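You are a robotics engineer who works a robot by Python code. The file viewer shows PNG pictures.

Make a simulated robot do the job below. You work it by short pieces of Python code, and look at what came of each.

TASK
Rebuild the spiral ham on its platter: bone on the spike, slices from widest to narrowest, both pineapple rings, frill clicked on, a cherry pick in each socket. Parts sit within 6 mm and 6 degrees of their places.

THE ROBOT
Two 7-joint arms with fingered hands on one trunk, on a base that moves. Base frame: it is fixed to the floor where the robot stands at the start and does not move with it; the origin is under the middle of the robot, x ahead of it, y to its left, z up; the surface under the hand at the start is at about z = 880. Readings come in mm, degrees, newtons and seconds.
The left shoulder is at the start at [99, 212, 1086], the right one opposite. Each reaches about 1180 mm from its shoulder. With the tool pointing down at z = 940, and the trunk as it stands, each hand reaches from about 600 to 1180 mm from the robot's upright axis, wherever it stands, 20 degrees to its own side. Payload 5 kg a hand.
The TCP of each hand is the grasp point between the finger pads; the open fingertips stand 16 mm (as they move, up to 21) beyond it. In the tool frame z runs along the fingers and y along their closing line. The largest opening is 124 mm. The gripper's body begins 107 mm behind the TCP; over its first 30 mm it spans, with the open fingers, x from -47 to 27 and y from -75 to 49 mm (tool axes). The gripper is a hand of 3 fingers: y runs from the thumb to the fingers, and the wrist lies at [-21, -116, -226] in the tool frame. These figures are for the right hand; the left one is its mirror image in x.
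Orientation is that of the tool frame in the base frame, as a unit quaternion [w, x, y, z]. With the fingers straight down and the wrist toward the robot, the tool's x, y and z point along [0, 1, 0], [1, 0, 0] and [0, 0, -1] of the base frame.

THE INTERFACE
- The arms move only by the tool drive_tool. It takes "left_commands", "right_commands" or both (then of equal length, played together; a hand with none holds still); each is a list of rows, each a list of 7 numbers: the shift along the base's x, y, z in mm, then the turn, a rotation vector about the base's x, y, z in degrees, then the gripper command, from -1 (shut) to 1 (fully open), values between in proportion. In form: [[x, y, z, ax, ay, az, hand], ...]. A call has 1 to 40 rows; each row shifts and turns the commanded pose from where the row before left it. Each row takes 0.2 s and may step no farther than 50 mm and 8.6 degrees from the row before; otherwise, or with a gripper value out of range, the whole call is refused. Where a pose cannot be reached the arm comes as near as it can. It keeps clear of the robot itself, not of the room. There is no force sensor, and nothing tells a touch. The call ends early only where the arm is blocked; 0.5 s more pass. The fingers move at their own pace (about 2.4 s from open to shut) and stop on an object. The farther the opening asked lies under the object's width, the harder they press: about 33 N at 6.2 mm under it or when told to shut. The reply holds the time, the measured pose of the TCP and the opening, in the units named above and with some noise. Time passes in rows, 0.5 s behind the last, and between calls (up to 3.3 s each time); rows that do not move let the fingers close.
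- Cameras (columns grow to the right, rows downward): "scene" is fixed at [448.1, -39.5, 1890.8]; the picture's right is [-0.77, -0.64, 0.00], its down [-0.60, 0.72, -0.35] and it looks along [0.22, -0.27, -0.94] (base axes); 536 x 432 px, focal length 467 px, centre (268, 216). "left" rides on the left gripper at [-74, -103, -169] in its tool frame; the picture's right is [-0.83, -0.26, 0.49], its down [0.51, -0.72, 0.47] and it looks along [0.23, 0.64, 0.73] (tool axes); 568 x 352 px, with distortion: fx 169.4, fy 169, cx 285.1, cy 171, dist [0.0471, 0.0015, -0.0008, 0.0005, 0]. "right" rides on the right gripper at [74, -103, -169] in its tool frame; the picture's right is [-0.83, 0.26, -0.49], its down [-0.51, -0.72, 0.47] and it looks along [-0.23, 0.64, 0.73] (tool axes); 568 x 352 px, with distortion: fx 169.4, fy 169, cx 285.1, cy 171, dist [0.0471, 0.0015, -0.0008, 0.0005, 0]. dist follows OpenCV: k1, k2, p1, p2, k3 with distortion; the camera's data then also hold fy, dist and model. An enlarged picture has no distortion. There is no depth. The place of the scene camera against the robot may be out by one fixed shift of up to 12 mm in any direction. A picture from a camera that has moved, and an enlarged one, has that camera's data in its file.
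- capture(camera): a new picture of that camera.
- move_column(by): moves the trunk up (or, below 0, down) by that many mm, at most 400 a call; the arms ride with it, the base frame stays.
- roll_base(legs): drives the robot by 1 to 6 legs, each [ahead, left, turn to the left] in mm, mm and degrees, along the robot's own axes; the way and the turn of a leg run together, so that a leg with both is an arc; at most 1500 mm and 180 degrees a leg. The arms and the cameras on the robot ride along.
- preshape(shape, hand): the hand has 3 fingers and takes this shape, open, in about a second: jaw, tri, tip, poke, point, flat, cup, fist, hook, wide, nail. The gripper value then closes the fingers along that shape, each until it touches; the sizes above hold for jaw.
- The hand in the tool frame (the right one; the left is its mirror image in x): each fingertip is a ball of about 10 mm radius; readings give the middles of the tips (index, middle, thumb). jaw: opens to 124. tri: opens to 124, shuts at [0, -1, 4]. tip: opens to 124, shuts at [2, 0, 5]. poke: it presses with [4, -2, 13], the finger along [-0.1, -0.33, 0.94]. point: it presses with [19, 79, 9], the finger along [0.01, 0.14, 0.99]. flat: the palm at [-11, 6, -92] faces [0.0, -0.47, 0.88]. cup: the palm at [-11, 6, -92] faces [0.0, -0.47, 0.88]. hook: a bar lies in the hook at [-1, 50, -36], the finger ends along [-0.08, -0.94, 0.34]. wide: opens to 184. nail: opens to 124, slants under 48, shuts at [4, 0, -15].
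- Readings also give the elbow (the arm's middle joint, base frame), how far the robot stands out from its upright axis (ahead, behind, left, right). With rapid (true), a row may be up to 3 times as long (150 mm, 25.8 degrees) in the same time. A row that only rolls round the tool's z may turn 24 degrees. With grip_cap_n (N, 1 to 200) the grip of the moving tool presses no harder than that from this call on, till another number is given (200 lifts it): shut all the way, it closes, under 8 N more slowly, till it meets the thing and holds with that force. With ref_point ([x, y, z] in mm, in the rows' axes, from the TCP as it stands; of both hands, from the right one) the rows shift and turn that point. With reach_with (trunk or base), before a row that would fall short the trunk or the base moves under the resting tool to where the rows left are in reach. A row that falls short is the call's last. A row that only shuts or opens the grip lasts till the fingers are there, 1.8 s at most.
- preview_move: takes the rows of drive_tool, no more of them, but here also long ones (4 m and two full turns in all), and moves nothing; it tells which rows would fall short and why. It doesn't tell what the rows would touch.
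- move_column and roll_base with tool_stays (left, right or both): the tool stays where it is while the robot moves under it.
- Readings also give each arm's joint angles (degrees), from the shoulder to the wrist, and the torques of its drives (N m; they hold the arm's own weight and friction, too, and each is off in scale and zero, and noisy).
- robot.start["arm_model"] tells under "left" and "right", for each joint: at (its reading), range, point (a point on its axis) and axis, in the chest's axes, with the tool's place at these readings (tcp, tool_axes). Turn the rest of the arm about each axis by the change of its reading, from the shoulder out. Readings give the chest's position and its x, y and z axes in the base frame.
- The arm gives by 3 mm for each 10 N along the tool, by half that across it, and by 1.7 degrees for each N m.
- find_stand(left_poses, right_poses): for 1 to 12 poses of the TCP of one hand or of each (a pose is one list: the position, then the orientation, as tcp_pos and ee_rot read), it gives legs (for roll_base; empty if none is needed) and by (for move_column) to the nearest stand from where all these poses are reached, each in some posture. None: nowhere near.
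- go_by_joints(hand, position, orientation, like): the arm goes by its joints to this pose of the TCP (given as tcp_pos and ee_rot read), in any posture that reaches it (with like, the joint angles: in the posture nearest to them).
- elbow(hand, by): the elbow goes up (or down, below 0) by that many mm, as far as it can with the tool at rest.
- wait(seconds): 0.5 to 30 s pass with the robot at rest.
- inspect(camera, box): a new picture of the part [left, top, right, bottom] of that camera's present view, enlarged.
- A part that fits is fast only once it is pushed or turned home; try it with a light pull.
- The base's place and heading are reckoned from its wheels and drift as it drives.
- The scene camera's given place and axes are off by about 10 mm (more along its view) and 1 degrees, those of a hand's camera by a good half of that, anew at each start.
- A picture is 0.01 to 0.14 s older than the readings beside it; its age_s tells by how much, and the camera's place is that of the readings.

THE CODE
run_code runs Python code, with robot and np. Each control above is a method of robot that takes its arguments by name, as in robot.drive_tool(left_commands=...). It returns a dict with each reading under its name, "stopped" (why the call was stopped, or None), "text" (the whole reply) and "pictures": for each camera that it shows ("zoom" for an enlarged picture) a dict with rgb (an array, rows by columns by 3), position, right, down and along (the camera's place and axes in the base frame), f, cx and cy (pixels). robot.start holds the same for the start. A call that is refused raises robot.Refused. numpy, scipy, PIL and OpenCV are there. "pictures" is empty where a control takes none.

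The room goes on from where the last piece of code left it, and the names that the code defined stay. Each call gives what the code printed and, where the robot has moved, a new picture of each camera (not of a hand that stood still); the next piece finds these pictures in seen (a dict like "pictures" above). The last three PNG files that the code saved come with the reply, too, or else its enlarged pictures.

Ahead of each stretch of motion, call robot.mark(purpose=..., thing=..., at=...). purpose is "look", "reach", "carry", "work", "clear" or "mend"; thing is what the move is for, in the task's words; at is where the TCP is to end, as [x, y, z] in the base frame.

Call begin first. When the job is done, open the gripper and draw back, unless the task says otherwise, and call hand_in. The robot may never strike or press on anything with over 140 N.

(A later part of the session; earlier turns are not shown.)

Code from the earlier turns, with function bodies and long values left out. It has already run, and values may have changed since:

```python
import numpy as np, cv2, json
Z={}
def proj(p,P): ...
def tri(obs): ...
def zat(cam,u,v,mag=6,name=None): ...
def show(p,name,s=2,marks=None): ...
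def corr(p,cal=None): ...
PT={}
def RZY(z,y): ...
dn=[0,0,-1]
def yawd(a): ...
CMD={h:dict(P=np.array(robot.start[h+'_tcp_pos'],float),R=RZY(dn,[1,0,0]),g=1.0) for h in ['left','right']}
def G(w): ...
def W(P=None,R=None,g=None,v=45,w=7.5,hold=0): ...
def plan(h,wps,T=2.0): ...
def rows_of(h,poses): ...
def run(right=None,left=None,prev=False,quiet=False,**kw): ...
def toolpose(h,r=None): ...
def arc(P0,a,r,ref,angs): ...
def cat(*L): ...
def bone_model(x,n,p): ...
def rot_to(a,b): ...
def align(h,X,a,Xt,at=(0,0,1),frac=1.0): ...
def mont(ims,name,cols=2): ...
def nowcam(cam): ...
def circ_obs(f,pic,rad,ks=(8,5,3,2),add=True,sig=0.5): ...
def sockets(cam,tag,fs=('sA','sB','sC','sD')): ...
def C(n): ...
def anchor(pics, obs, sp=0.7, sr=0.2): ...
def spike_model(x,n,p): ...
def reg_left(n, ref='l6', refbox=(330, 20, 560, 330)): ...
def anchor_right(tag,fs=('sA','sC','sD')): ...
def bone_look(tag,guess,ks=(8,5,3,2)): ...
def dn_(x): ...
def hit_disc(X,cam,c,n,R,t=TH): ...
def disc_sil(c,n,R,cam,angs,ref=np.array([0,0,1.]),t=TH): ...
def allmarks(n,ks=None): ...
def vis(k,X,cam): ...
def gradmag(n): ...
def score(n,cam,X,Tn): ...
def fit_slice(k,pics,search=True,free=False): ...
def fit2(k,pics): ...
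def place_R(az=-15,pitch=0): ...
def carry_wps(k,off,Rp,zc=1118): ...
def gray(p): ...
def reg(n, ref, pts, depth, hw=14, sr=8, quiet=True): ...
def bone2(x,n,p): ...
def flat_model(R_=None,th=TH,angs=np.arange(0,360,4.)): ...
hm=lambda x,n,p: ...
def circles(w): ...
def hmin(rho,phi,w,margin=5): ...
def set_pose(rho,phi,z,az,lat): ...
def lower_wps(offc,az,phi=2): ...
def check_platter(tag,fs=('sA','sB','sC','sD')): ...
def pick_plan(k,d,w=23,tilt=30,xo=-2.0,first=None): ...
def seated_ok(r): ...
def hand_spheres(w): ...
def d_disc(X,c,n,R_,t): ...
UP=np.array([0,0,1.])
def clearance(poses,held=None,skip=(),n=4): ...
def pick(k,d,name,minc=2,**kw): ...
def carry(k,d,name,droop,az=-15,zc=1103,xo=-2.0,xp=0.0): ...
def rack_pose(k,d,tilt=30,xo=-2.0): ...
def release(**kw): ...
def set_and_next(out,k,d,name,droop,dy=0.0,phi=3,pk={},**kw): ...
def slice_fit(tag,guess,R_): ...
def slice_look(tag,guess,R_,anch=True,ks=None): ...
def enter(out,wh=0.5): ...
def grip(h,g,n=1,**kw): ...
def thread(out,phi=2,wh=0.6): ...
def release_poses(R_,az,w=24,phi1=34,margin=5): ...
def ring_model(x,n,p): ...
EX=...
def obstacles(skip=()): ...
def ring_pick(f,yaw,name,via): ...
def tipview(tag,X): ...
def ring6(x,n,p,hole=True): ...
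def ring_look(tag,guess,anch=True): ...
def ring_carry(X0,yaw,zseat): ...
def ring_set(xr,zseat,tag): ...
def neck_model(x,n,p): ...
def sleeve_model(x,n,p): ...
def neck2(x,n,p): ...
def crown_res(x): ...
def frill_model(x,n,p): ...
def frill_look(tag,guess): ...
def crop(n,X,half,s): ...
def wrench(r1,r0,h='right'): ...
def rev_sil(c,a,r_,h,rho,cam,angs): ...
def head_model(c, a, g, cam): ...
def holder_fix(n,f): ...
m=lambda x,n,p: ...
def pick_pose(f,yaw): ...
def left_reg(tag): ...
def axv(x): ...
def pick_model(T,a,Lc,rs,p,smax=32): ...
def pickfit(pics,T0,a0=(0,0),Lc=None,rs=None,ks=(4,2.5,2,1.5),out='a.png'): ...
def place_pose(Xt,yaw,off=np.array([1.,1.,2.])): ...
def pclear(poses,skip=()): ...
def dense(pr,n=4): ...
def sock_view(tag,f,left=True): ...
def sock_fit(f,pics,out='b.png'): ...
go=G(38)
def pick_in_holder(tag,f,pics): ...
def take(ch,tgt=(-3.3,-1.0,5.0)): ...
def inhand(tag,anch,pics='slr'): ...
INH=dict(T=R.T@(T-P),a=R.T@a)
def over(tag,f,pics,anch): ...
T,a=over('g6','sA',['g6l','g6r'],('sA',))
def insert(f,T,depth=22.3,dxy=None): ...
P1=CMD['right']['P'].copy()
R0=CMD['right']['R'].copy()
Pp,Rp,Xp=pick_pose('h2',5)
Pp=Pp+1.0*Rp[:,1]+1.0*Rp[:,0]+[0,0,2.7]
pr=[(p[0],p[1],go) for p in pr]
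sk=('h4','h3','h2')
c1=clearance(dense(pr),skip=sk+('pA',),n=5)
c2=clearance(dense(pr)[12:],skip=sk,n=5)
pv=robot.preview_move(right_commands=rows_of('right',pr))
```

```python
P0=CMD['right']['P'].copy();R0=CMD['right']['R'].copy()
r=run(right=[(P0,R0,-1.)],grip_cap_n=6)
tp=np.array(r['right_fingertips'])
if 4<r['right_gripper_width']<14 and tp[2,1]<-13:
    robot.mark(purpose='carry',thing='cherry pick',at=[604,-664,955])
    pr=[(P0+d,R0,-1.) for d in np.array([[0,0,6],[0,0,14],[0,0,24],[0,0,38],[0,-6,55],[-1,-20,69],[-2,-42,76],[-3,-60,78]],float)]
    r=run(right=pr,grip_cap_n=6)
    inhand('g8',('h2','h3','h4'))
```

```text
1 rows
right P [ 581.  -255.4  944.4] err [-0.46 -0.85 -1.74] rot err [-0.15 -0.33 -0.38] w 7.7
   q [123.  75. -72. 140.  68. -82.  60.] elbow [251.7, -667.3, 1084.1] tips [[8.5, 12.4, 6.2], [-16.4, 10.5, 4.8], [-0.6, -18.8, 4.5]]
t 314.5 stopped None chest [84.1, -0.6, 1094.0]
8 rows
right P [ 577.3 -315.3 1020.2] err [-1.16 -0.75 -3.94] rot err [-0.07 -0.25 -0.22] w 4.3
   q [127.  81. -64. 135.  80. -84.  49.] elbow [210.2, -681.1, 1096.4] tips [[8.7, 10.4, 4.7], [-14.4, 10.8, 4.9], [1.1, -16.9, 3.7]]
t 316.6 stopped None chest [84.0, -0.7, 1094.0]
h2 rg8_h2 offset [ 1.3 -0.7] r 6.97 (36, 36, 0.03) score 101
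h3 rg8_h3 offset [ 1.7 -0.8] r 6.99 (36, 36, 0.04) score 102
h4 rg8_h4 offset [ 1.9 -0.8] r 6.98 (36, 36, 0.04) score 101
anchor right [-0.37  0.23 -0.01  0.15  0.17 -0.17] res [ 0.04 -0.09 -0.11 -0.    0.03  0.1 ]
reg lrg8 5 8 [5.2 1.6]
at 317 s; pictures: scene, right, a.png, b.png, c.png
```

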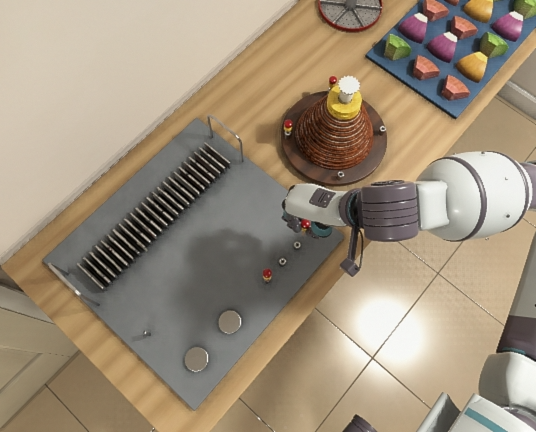

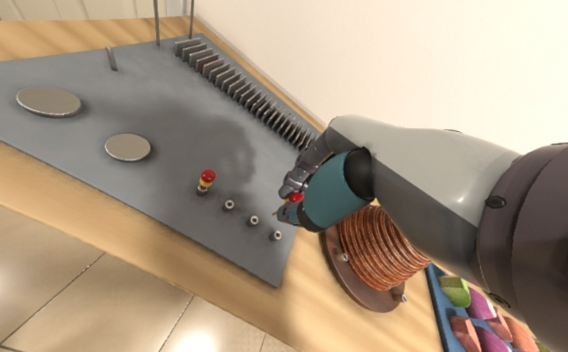

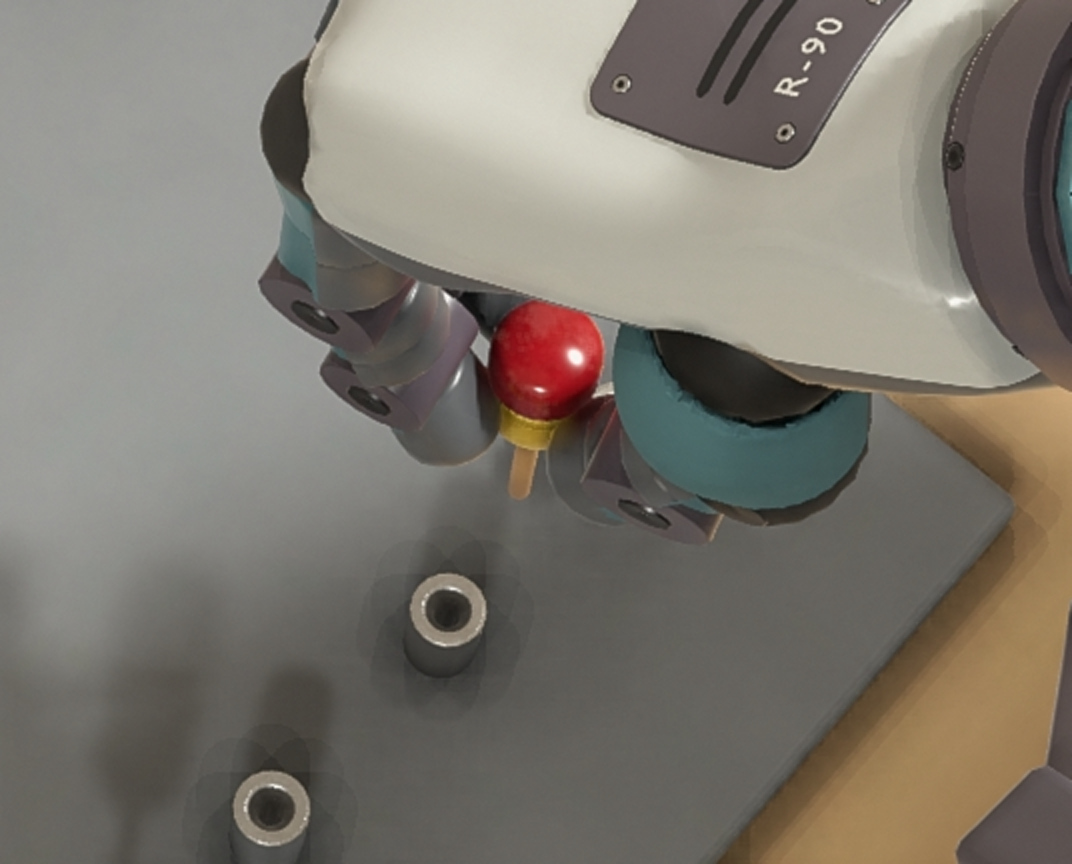

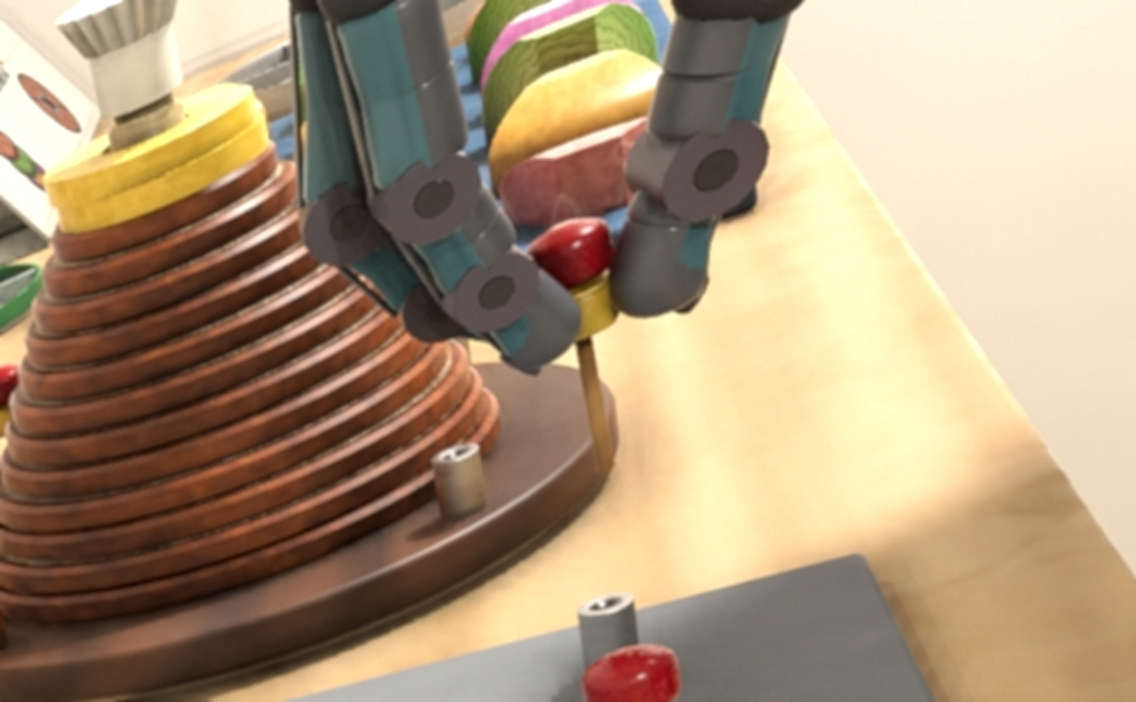

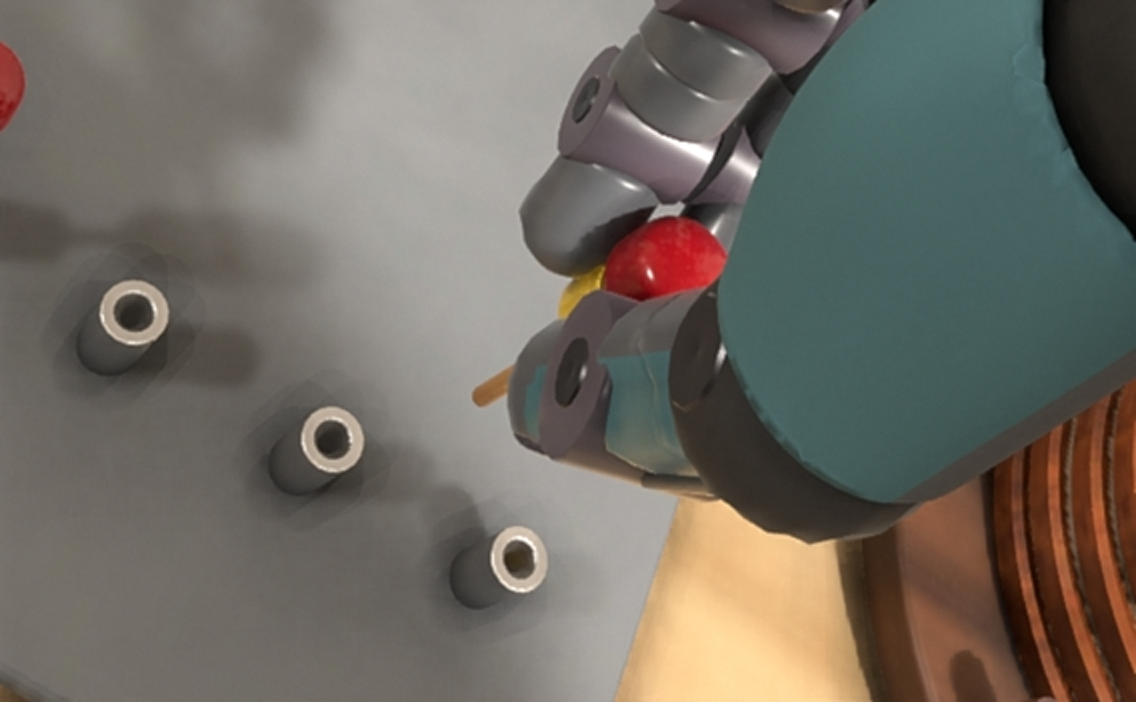

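```python
T0,res=tri([(C('g8s'),519/2,491/2),(C('g8l'),605/2,466/2),(C('g8r'),481/2,397/2)]);print(T0,res)
T,a,x=pickfit(['g8s','g8l','g8r'],T0-[0,0,1.5],(3,-1),Lc=61.2,rs=1.85)
P,R=toolpose('right');INH=dict(T=R.T@(T-P),a=R.T@a)
for yaw in (-20,-25,-30,-35,-40,-45,-50,-60):
    Ps,Rs=place_pose(PT['sD']+[0,0,-22],yaw,np.zeros(3));print(yaw,end=' ');clearance([(Ps,Rs,-1.),(Ps,Rs,G(38)),(Ps+[0,0,30],Rs,G(38))],skip=('h4','h3','h2','sD'))
for yaw in (-30,-40,-50):
    Pt,Rt=place_pose(PT['sD']+[0,0,8],yaw,np.array([0,0.7,2]))
    pr=plan('right',[W([560,-500,1030],RZY(dn,yawd(yaw*.6)),v=40),W([565,-620,1025],RZY(dn,yawd(yaw)),v=38),W(Pt+[-3,0,25],Rt,v=25),W(Pt+[0,0,16],Rt,v=14),W(Pt,Rt,v=10)],2.0)
    print(yaw);c1=clearance(dense(pr),skip=('h4','h3','h2'));pclear(dense(pr),skip=('h4','h3','h2'))
    pv=robot.preview_move(right_commands=rows_of('right',pr+[(Pt-[0,0,32],Rt,-1.)]));print(pv['text'][:400])
```

```text
[ 575.7 -317.4  968.8] [0.3, 0.2, 0.3]
tip [ 575.71 -317.47  967.17] tilt deg [ 2.54 -2.24] Lc,rs [61.15  1.86] {'g8s': (78, 99, 0.27), 'g8l': (55, 99, 0.21), 'g8r': (58, 99, 0.25)}
 in tool: tip [-1.94 -1.99 53.03] cherry [-4.65  0.76 -8.  ]
-20 clearance [('st4', (1.9, 1)), ('st3', (2.3, 1)), ('st5', (4.3, 1)), ('st2', (8.0, 1))]
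-25 clearance [('st3', (4.2, 1)), ('st4', (5.2, 1)), ('st5', (8.2, 1)), ('st2', (8.9, 1))]
-30 clearance [('st3', (6.3, 1)), ('st4', (8.5, 0)), ('st2', (10.0, 1)), ('st5', (11.3, 0))]
-35 clearance [('st3', (8.6, 1)), ('st4', (10.8, 0)), ('st2', (11.3, 0)), ('st5', (14.3, 0))]
-40 clearance [('st3', (9.9, 0)), ('st2', (11.9, 0)), ('st4', (13.0, 0)), ('st5', (17.2, 0))]
-45 clearance [('st3', (10.9, 0)), ('st2', (12.5, 0)), ('st4', (14.9, 0)), ('st5', (19.2, 0))]
-50 clearance [('st3', (11.9, 0)), ('st2', (13.3, 0)), ('st4', (16.0, 0)), ('st1', (19.9, 0))]
-60 clearance [('st3', (14.3, 0)), ('st2', (15.1, 0)), ('st4', (18.4, 0)), ('st1', (21.0, 0))]
-30
clearance [('st5', (20.0, 59)), ('st6', (20.1, 59)), ('st7', (22.5, 59)), ('st4', (23.9, 59))]
pick clearance [('sD', (8.0, 59)), ('st1', (24.0, 59)), ('st2', (26.0, 59)), ('st0', (27.3, 59))]
every row is in reach
right fingertips at the last pose, as now bent (base frame): [[619.0, -658.0, 948.0], [608.0, -679.0, 949.0], [592.0, -652.0, 948.0]]
-40
clearance [('st5', (21.3, 59)), ('st6', (23.1, 59)), ('st4', (24.9, 59)), ('st7', (27.4, 59))]
pick clearance [('sD', (8.0, 59)), ('st1', (24.0, 59)), ('st2', (26.0, 59)), ('st0', (27.3, 59))]
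every row is in reach
right fingertips at the last pose, as now bent (base frame): [[620.0, -661.0, 948.0], [605.0, -680.0, 949.0], [594.0, -650.0, 948.0]]
-50
clearance [('st5', (23.1, 59)), ('st6', (25.2, 59)), ('st4', (26.3, 59)), ('st7', (30.4, 54))]
pick clearance [('sD', (8.0, 59)), ('st1', (24.0, 59)), ('st2', (26.0, 59)), ('st0', (27.3, 59))]
every row is in reach
right fingertips at the last pose, as now bent (base frame): [[620.0, -664.0, 948.0], [602.0, -680.0, 949.0], [597.0, -648.0, 948.0]]
at 317 s; pictures: scene, a.png
```

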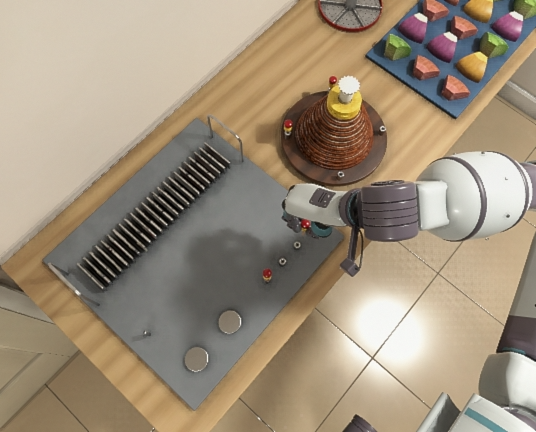

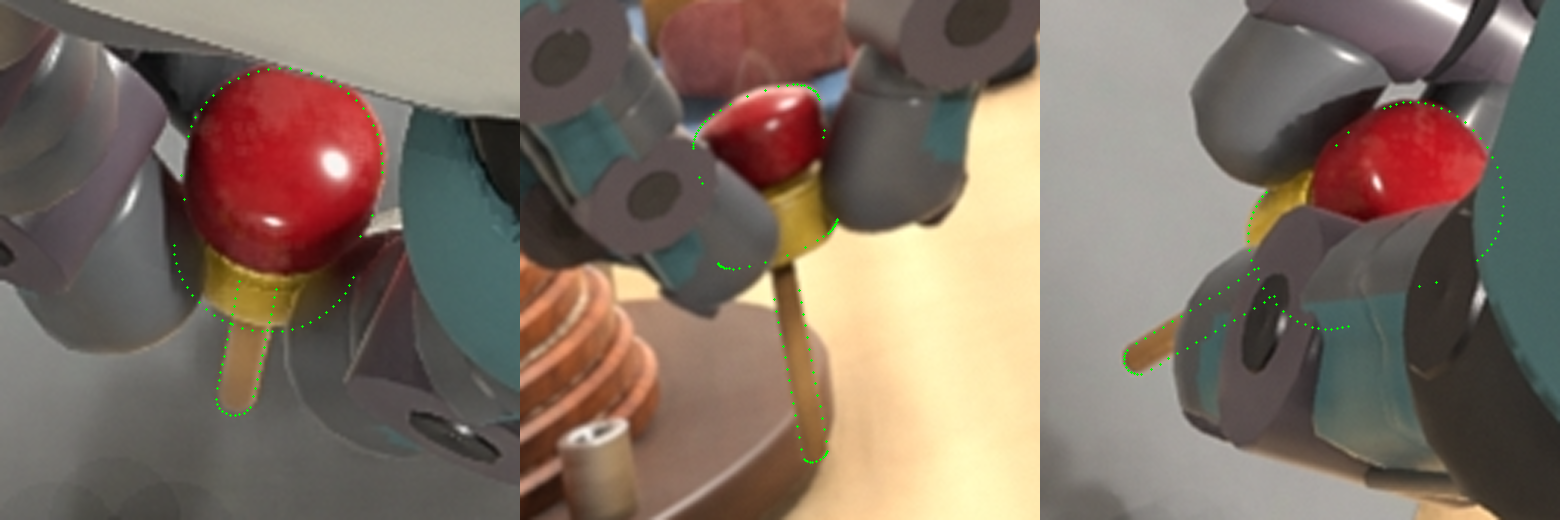

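```python
robot.mark(purpose='carry',thing='cherry pick',at=[float(v) for v in np.round(Pt-[0,0,32])])
r=run(right=pr,grip_cap_n=6)
X=sock_view('g9','sD',True)
show(Z['g9s'],'a.png');show(Z['g9l'],'b.png');show(Z['g9r'],'c.png')
```

```text
15 rows
right P [ 606.4 -662.9  984. ] err [-0.46 -2.17 -3.3 ] rot err [-0.32  0.11 -0.23] w 4.5
   q [116.  94. -64. 114.  59. -91.  65.] elbow [108.5, -692.2, 1094.3] tips [[7.9, 10.5, 5.3], [-15.7, 9.7, 4.9], [1.1, -16.9, 3.7]]
t 320.1 stopped None chest [84.5, 0.2, 1091.1]
at 320 s; pictures: scene, right, a.png, b.png, c.png
```

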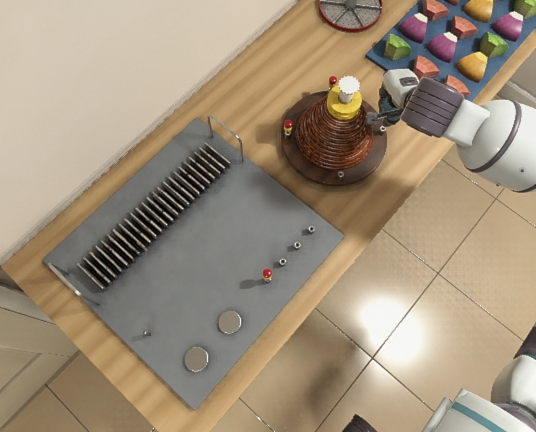

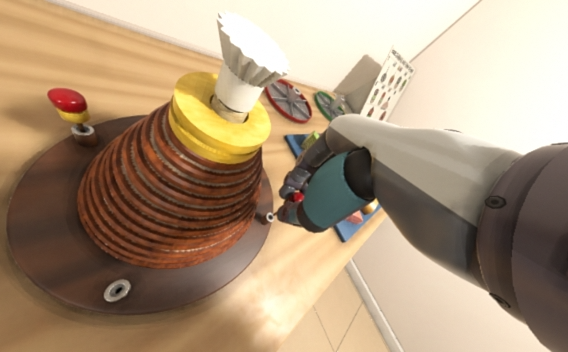

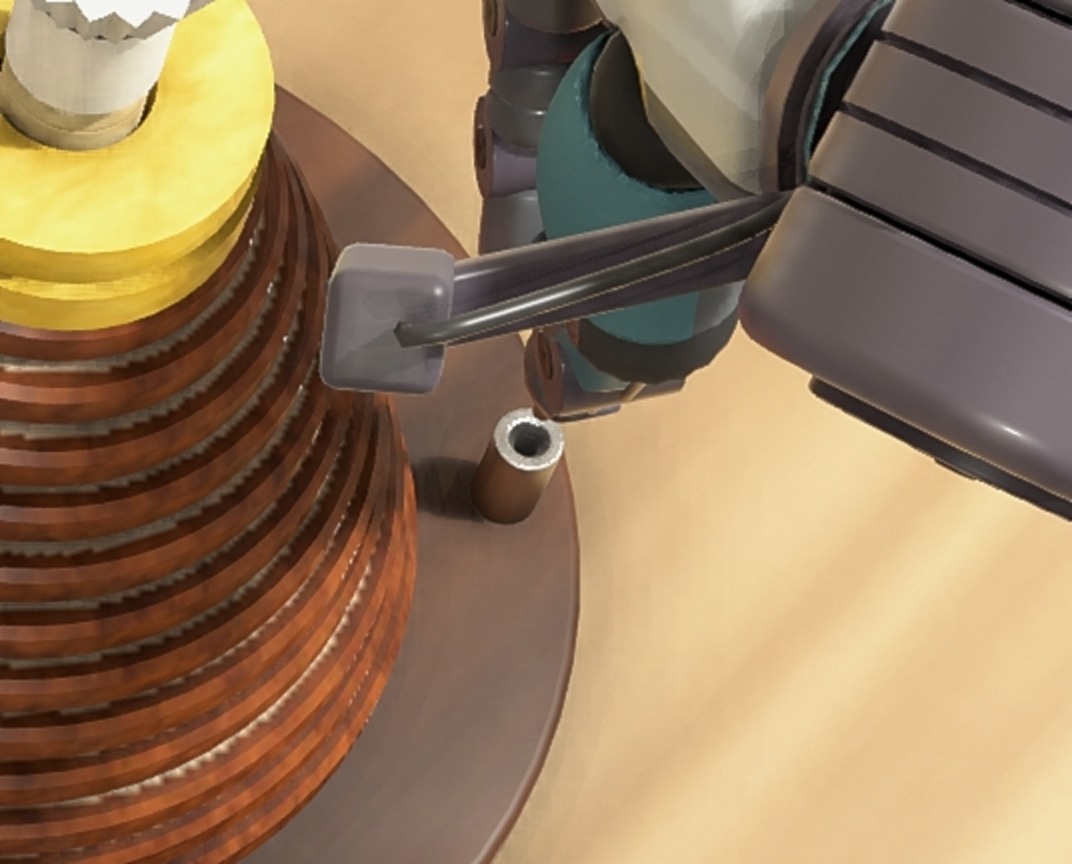

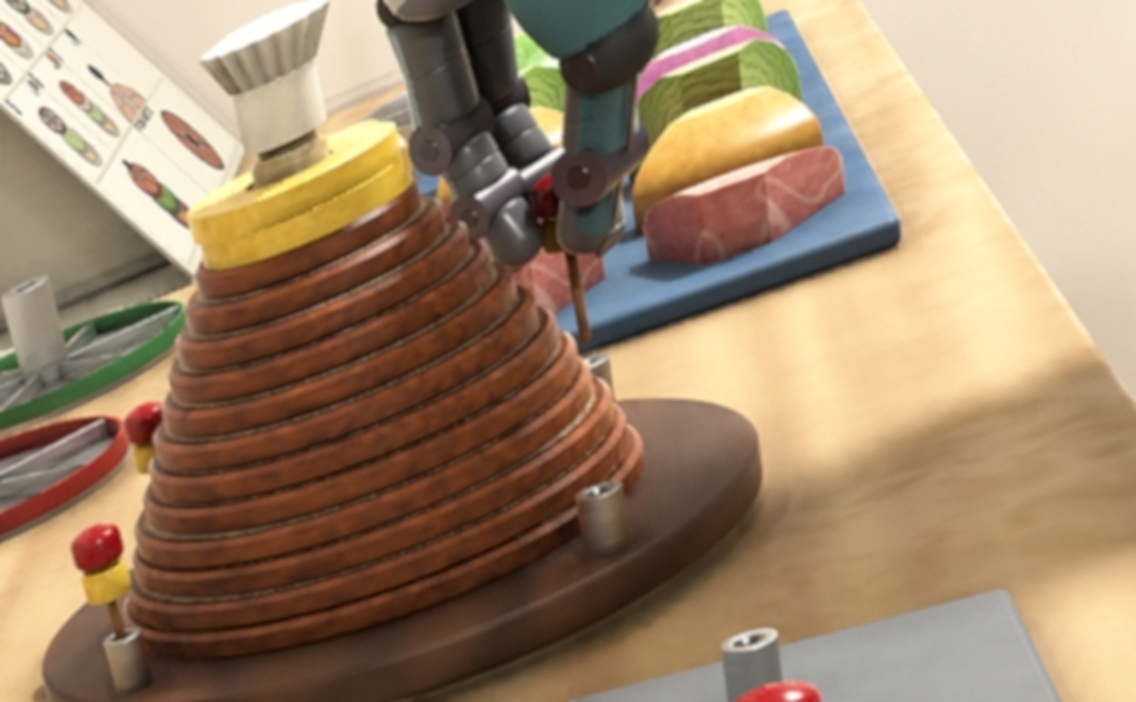

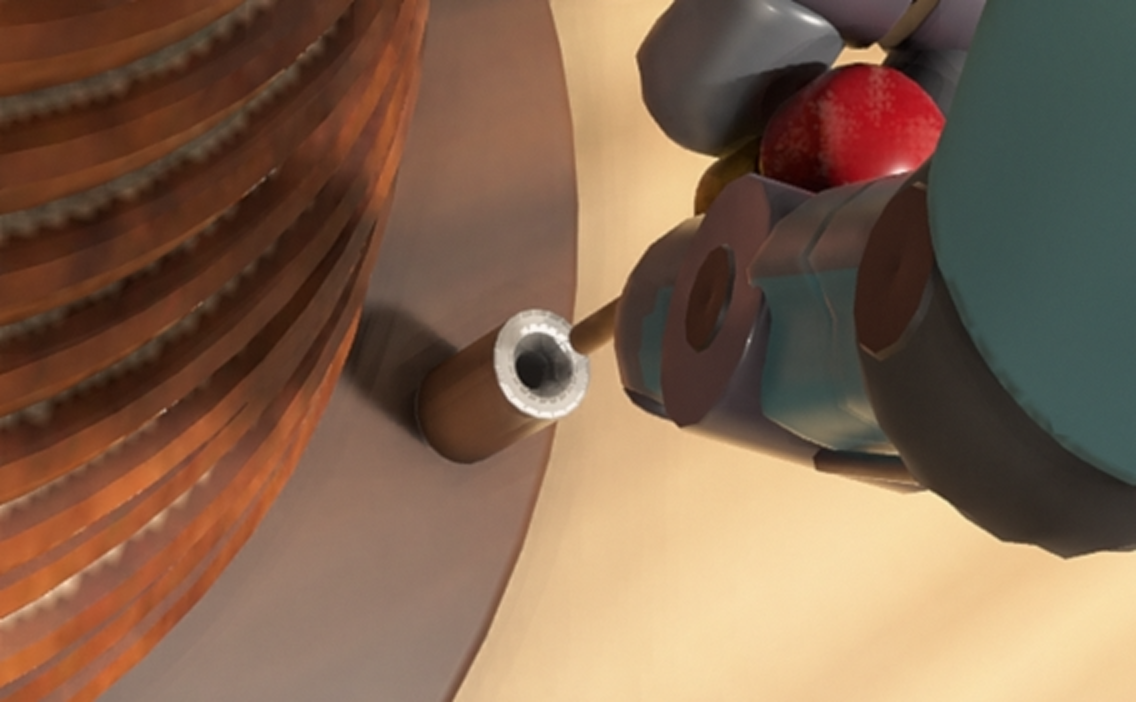

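```python
T,a=over('g9','sD',['g9l','g9r'],('sD',))
show(Z['g9s'],'c.png',marks=[proj(C('g9s'),arc(PT['sD'],UP,7.05,np.array([1.,0,0]),np.arange(0,360,30))[0]),proj(C('g9s'),T+np.outer([1.8],UP))])
```

```text
sD rg9_sD offset [-0.   1.3] r 6.78 (34, 36, 0.07) score 136
anchor right [-0.   -0.28  0.18 -0.15 -0.   -0.  ] res [ 0.02 -0.01]
reg lrg9 6 8 [5.  1.2]
g9l socket [-1.1 -2.2] {'g9l': (21, 36, 0.31)}
g9r socket [ 0.  -0.2] {'g9r': (34, 36, 0.16)}
expected [-0.6 -1.8  6.7] [0.1 0.3]
tip [ 604.1  -666.42  930.81] tilt deg [1.17 0.97] Lc,rs [61.17  1.84] {'g9l': (53, 99, 0.32), 'g9r': (52, 99, 0.12)}
 in tool: tip [-1.4  -1.33 53.32] cherry [-2.79  1.62 -7.77]
tip - socket [ 0.3 -1.9  6.4]
at 320 s; pictures: a.png, b.png, c.png
```

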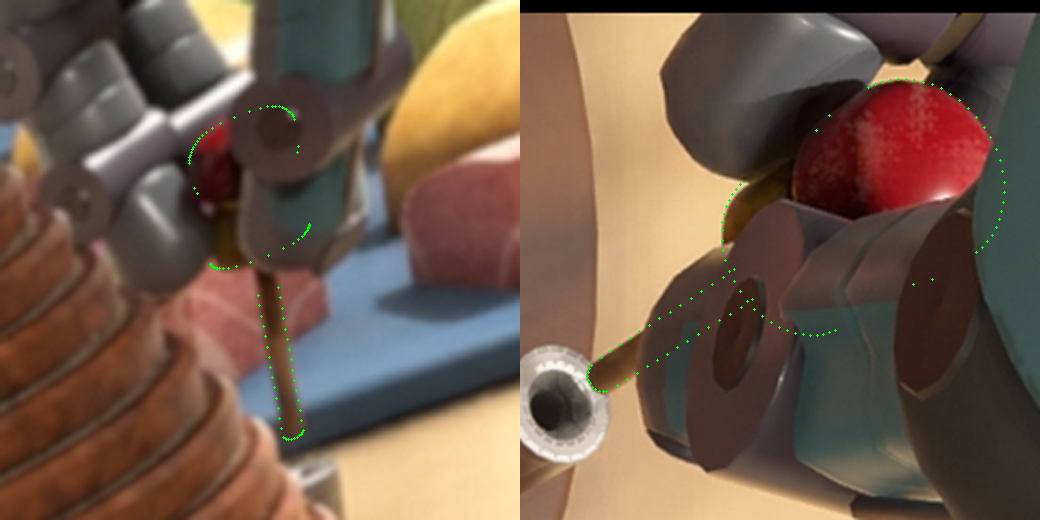

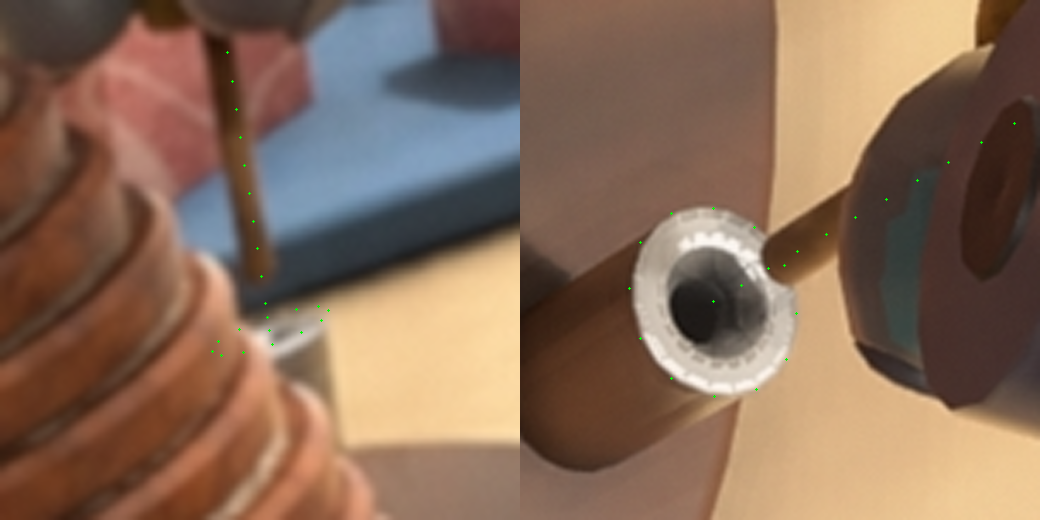

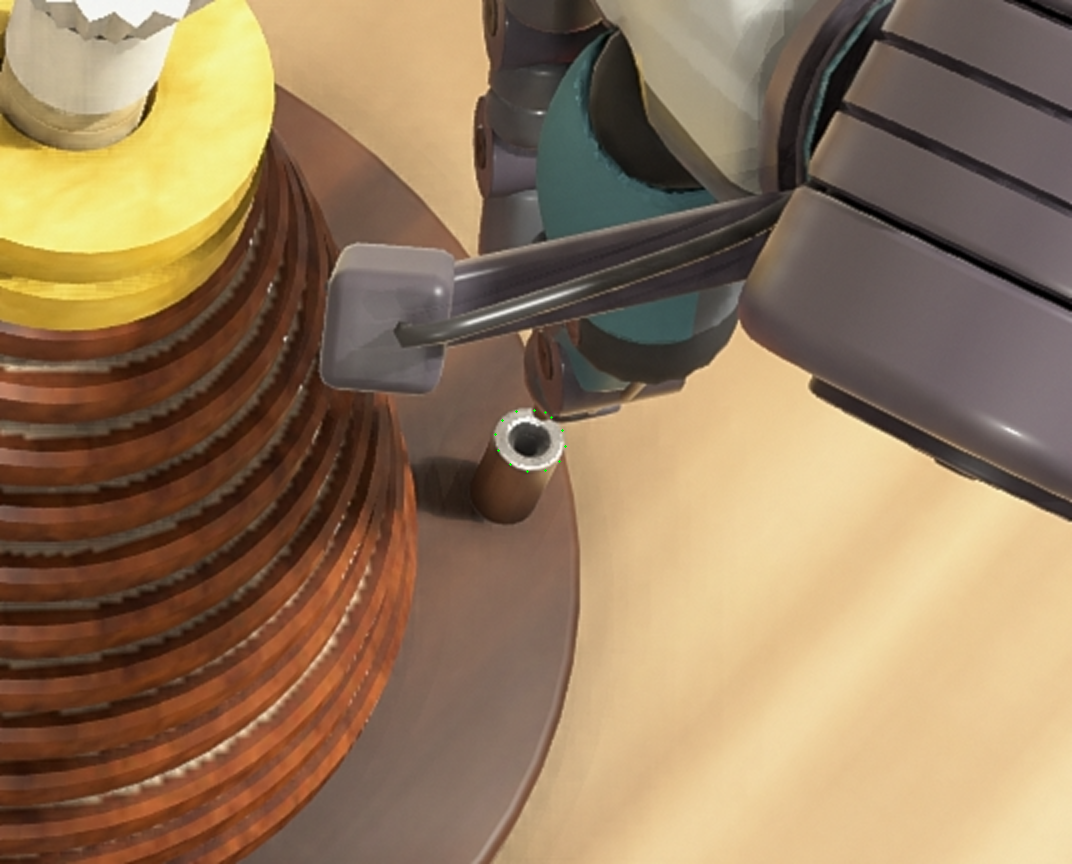

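```python
r=insert('sD',T,22.3,[-0.1,1.6])
X=sock_view('g10','sD',True);left_reg('g10')
show(Z['g10l'],'b.png',marks=[proj(C('g10l'),PT['sD']+np.outer([0,20,39.7],UP))]);show(Z['g10r'],'c.png')
```

```text
7 rows
right P [ 608.1 -660.2  956.4] err [ 1.34 -1.07 -2.16] rot err [-0.46  0.18 -0.09] w 4.8
   q [114.  94. -65. 115.  58. -88.  67.] elbow [98.8, -689.6, 1096.3] tips [[8.9, 10.9, 5.1], [-15.7, 9.7, 4.9], [0.5, -17.2, 3.8]]
t 321.7 stopped None chest [84.4, 0.1, 1091.1]
asked 28.7 went 27.6
reg lrg10 6 7 [4.9 1.2]
at 322 s; pictures: scene, right, b.png, c.png
```

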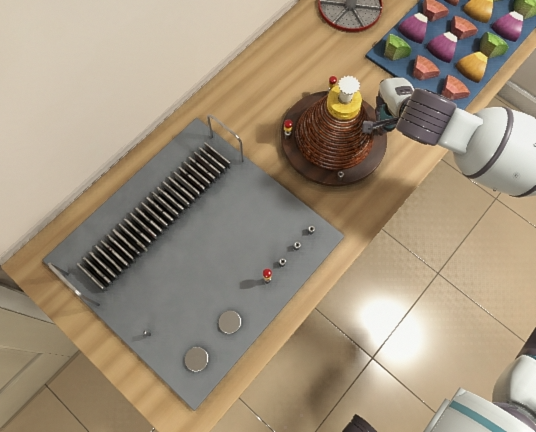

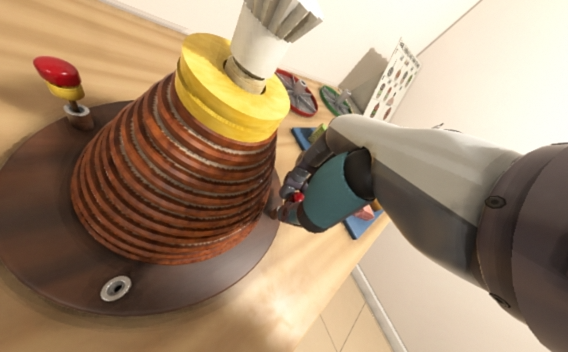

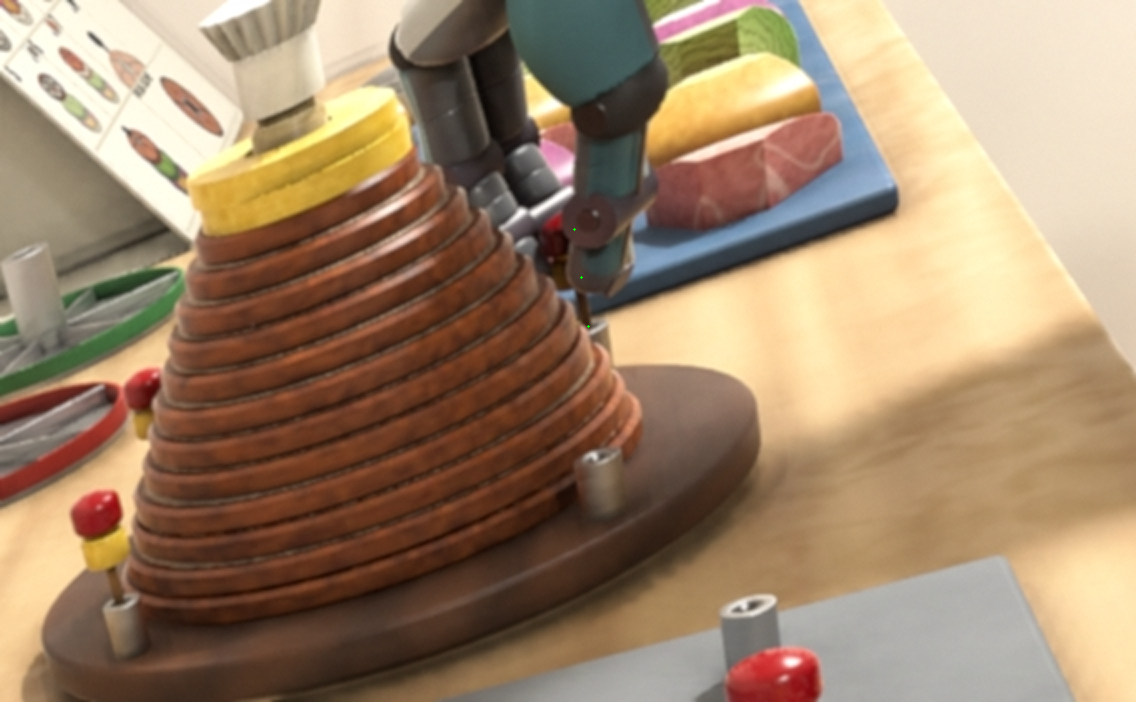

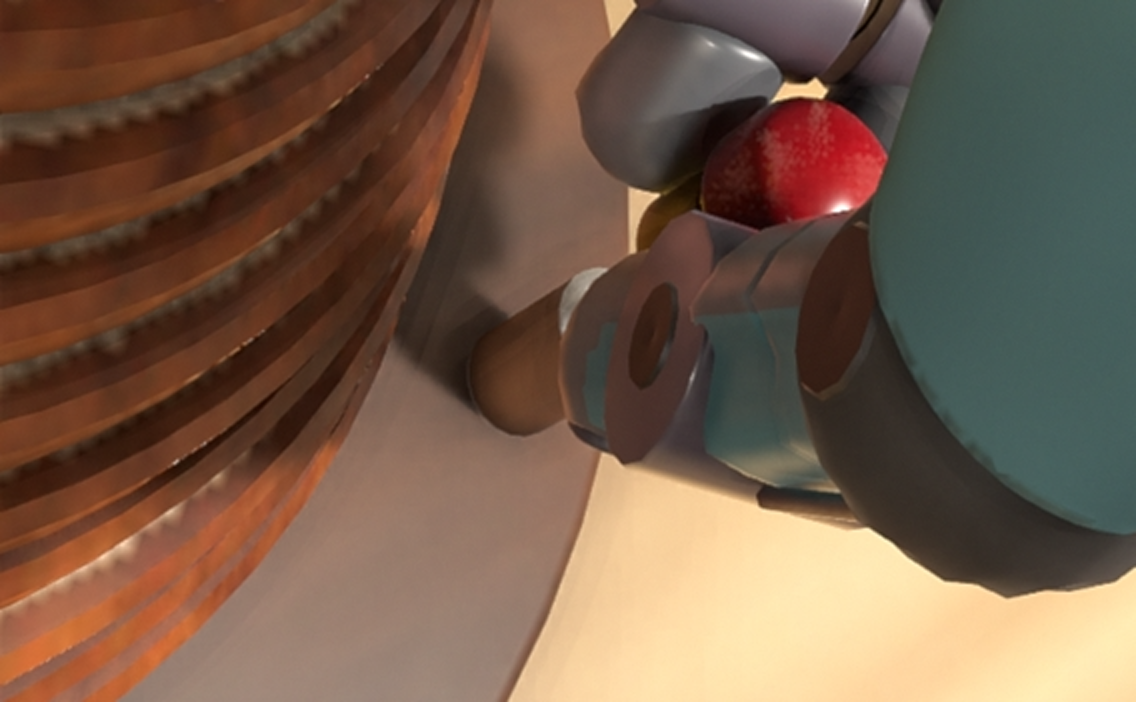

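```python
EX['pD']=(PT['sD']+[0,0,33],UP,10.,28.)
P1=CMD['right']['P'].copy();R0=CMD['right']['R'].copy()
Pp,Rp,Xp=pick_pose('h1',20);Pp=Pp+1.0*Rp[:,1]+1.0*Rp[:,0]+[0,0,2.7];print(Pp)
pr=plan('right',[W(P1+[-2,-1,45],R0,go,v=22),W([560,-630,1025],RZY(dn,yawd(-46)),v=32),W([553,-490,1030],RZY(dn,yawd(-20)),v=42),W(Pp+[-1,-5,58],Rp,v=44),W(Pp+[0,0,22],Rp,v=22),W(Pp,Rp,v=12)],2.0)
pr=[(p[0],p[1],go) for p in pr]
sk=('h4','h3','h2','h1')
c1=clearance(dense(pr),skip=sk+('pD',),n=5);c2=clearance(dense(pr)[12:],skip=sk,n=5);c3=clearance(dense(pr)[:-14],skip=('h4','h3','h2','pD'),n=3)
pv=robot.preview_move(right_commands=rows_of('right',pr));print(pv['text'][:200])
if min(c1,c2)>10 and 'short' not in pv['text']:
    robot.mark(purpose='clear',thing='cherry pick',at=[float(v) for v in np.round(P1+[0,0,45])])
    r=run(right=[(P1,R0,go)],grip_cap_n=6)
    if r['right_gripper_width']>28:
        robot.mark(purpose='reach',thing='cherry pick',at=[float(v) for v in np.round(Pp)])
        r=run(right=pr)
        tipview('h1a',Xp)
        zat('scene',*proj(corr(nowcam('scene')),PT['sD']+[0,0,30])[0],6,'sDa');show(Z['sDa'],'b.png',marks=[proj(C('sDa'),PT['sD']+np.outer(np.arange(0,44,4),UP))])
        zat('scene',*proj(corr(nowcam('scene')),Xp)[0],6,'h1s');show(Z['h1s'],'c.png')
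        ch=pick_in_holder('h1a','h1',['rh1a','h1s'])
        P,R=toolpose('right');print('by known place',R.T@(Xp-P))
```

```text
[ 581.  -204.7  946.1]
clearance [('st3', (12.3, 0)), ('st4', (14.8, 0)), ('st2', (16.0, 0)), ('st5', (19.0, 0)), ('sD', (23.3, 0))]
clearance [('pD', (18.3, 0)), ('ring2', (31.4, 14)), ('st9', (32.3, 13)), ('st6', (33.7, 0)), ('st10', (34.2, 14))]
clearance [('st3', (12.3, 0)), ('st4', (14.8, 0)), ('h1', (15.5, 65))]
every row is in reach
right fingertips at the last pose, as now bent (base frame): [[587.0, -194.0, 938.0], [596.0, -217.0, 939.0], [565.0, -211.0, 939.0]]
1 rows
right P [ 608.1 -660.2  956.5] err [ 1.34 -1.07 -2.06] rot err [-0.46  0.18 -0.09] w 38.3
   q [114.  94. -65. 114.  58. -88.  67.] elbow [98.8, -689.6, 1096.3] tips [[8.8, 28.6, 4.6], [-14.5, 28.7, 5.0], [-0.3, -30.6, 3.4]]
t 323.3 stopped None chest [84.5, 0.1, 1091.1]
20 rows
right P [ 579.9 -204.4  942.3] err [-1.13  0.35 -3.84] rot err [-0.17 -0.44 -0.62] w 38.3
   q [113.  70. -62. 139.  70. -79.  49.] elbow [291.4, -653.2, 1060.6] tips [[8.8, 28.6, 4.6], [-14.5, 28.7, 5.0], [-0.3, -30.6, 3.4]]
t 327.6 stopped None chest [80.3, 0.8, 1100.7]
tips rel [[ 22.5  22.4  -1.1]
 [ 30.3   0.5  -1.4]
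 [-30.4  -5.8  -0.2]]
cherry [ 582.9 -208.   952.2] {'rh1a': (53, 60, 0.19), 'h1s': (11, 60, 0.47)} chunk in tool [-4.2  1.1  4.2]
by known place [-4.9 -0.   3.4]
at 328 s; pictures: scene, right, b.png, c.png, a.png
```

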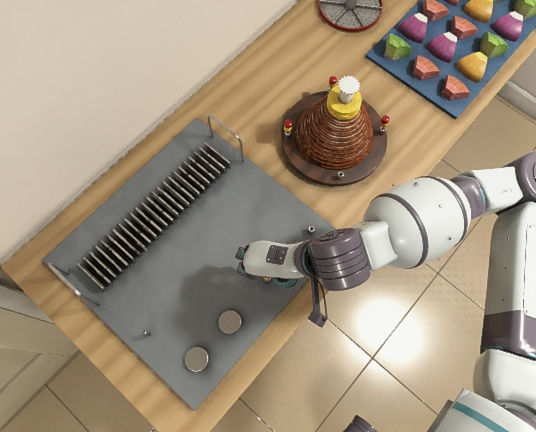

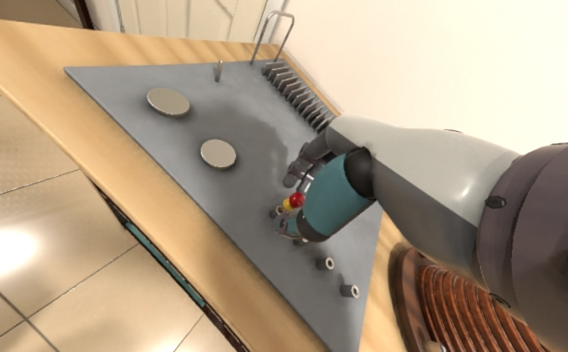

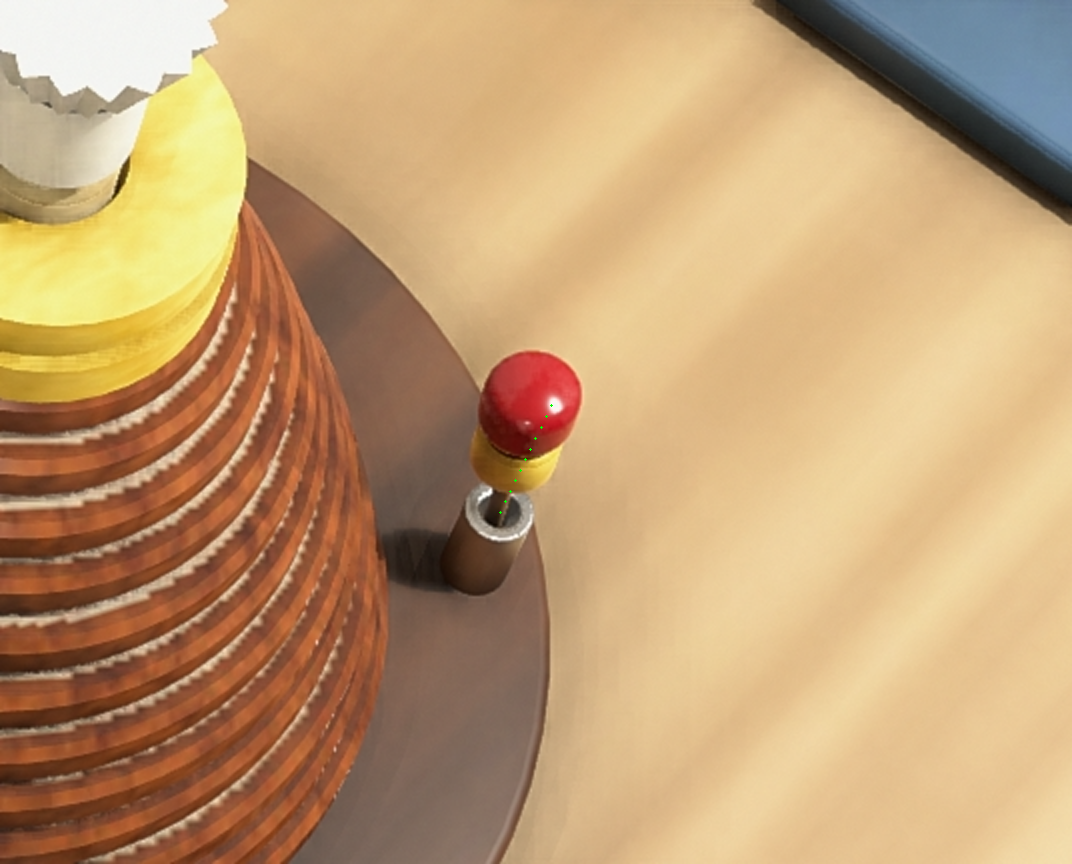

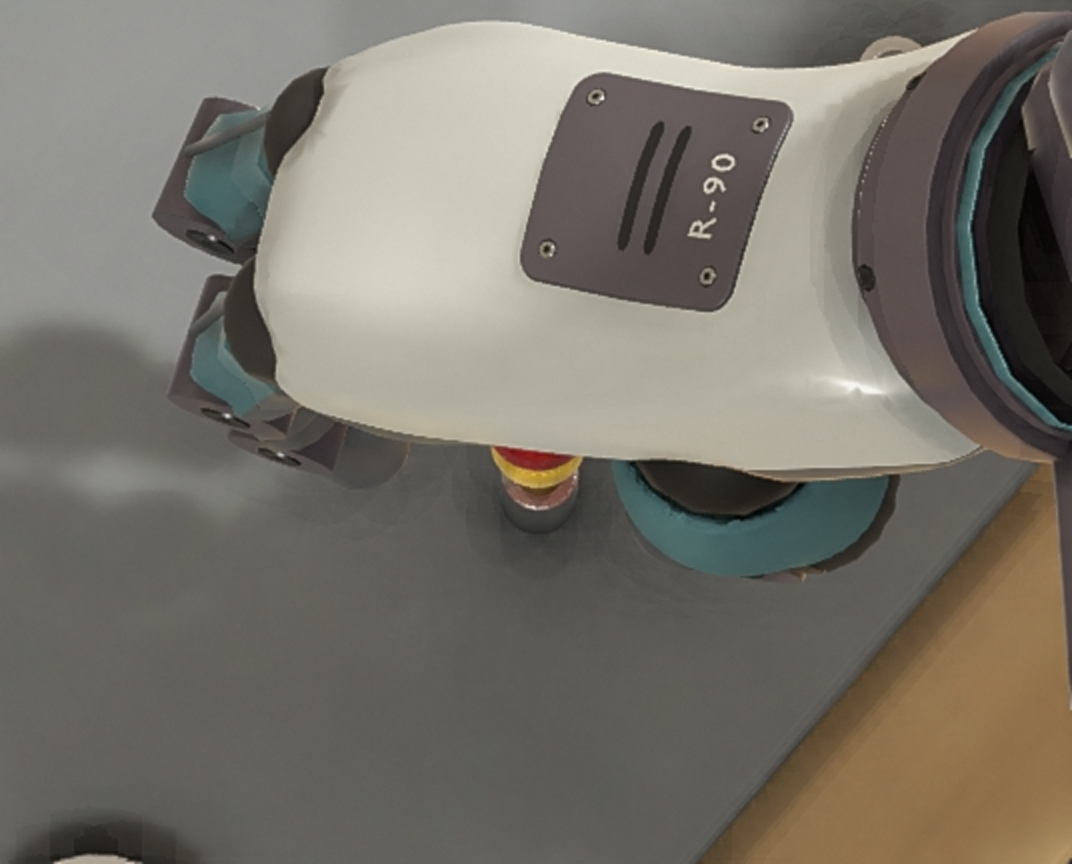

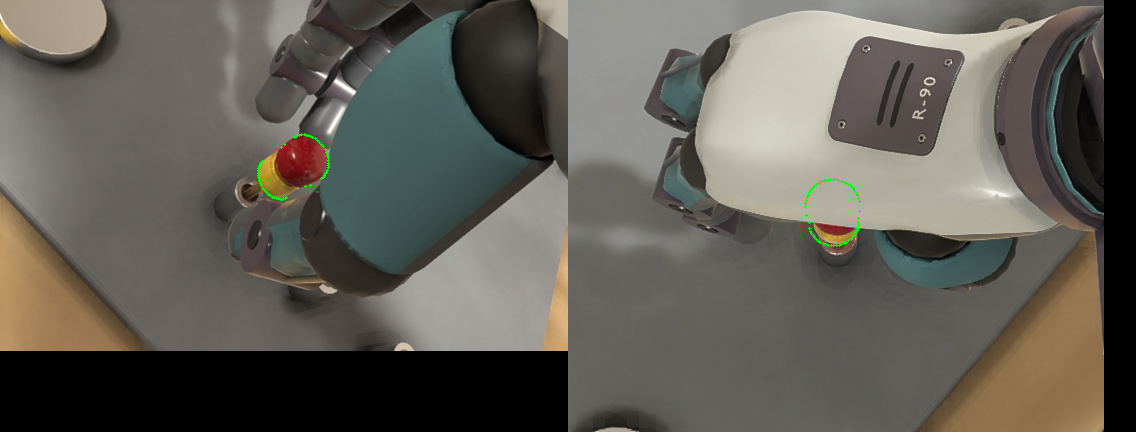

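```python
P0=CMD['right']['P'].copy();R0=CMD['right']['R'].copy()
r=run(right=[(P0,R0,-1.)],grip_cap_n=6)
tp=np.array(r['right_fingertips'])
if 4<r['right_gripper_width']<14 and tp[2,1]<-13:
    robot.mark(purpose='carry',thing='cherry pick',at=[608,-503,955])
    pr=[(P0+d,R0,-1.) for d in np.array([[0,0,6],[0,0,14],[0,0,24],[0,0,38],[0,-7,55],[1,-24,68],[2,-52,74],[3,-84,76],[4,-112,76],[5,-128,76]],float)]
    r=run(right=pr,grip_cap_n=6)
    inhand('g11',('h2','h3','h4'))
```

```text
1 rows
right P [ 579.8 -204.5  942.7] err [-1.23  0.25 -3.44] rot err [-0.17 -0.44 -0.62] w 6.5
   q [113.  70. -62. 139.  70. -79.  49.] elbow [287.2, -650.9, 1064.6] tips [[9.3, 10.4, 5.0], [-16.9, 11.3, 4.4], [1.1, -17.3, 4.0]]
t 329.7 stopped None chest [80.2, 0.7, 1100.7]
10 rows
right P [ 584.7 -334.1 1019.9] err [-1.33 -1.35 -2.24] rot err [-0.23 -0.53 -0.46] w 5.5
   q [116.  84. -56. 131.  87. -76.  29.] elbow [185.9, -685.1, 1093.9] tips [[8.9, 9.6, 5.7], [-16.9, 11.3, 4.4], [-0.3, -16.1, 4.0]]
t 332.2 stopped None chest [82.1, 0.7, 1098.5]
h2 rg11_h2 offset [-0.8  0.8] r 6.96 (36, 36, 0.03) score 100
h3 rg11_h3 offset [-0.3  0.8] r 6.97 (36, 36, 0.04) score 104
h4 rg11_h4 offset [-0.1  0.9] r 6.97 (36, 36, 0.03) score 91
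anchor right [ 0.05 -0.14  0.16 -0.   -0.05 -0.3 ] res [ 0.1  -0.09 -0.1   0.    0.02  0.08]
reg lrg11 6 8 [5.3 1.7]
at 332 s; pictures: scene, right, a.png, b.png, c.png
```

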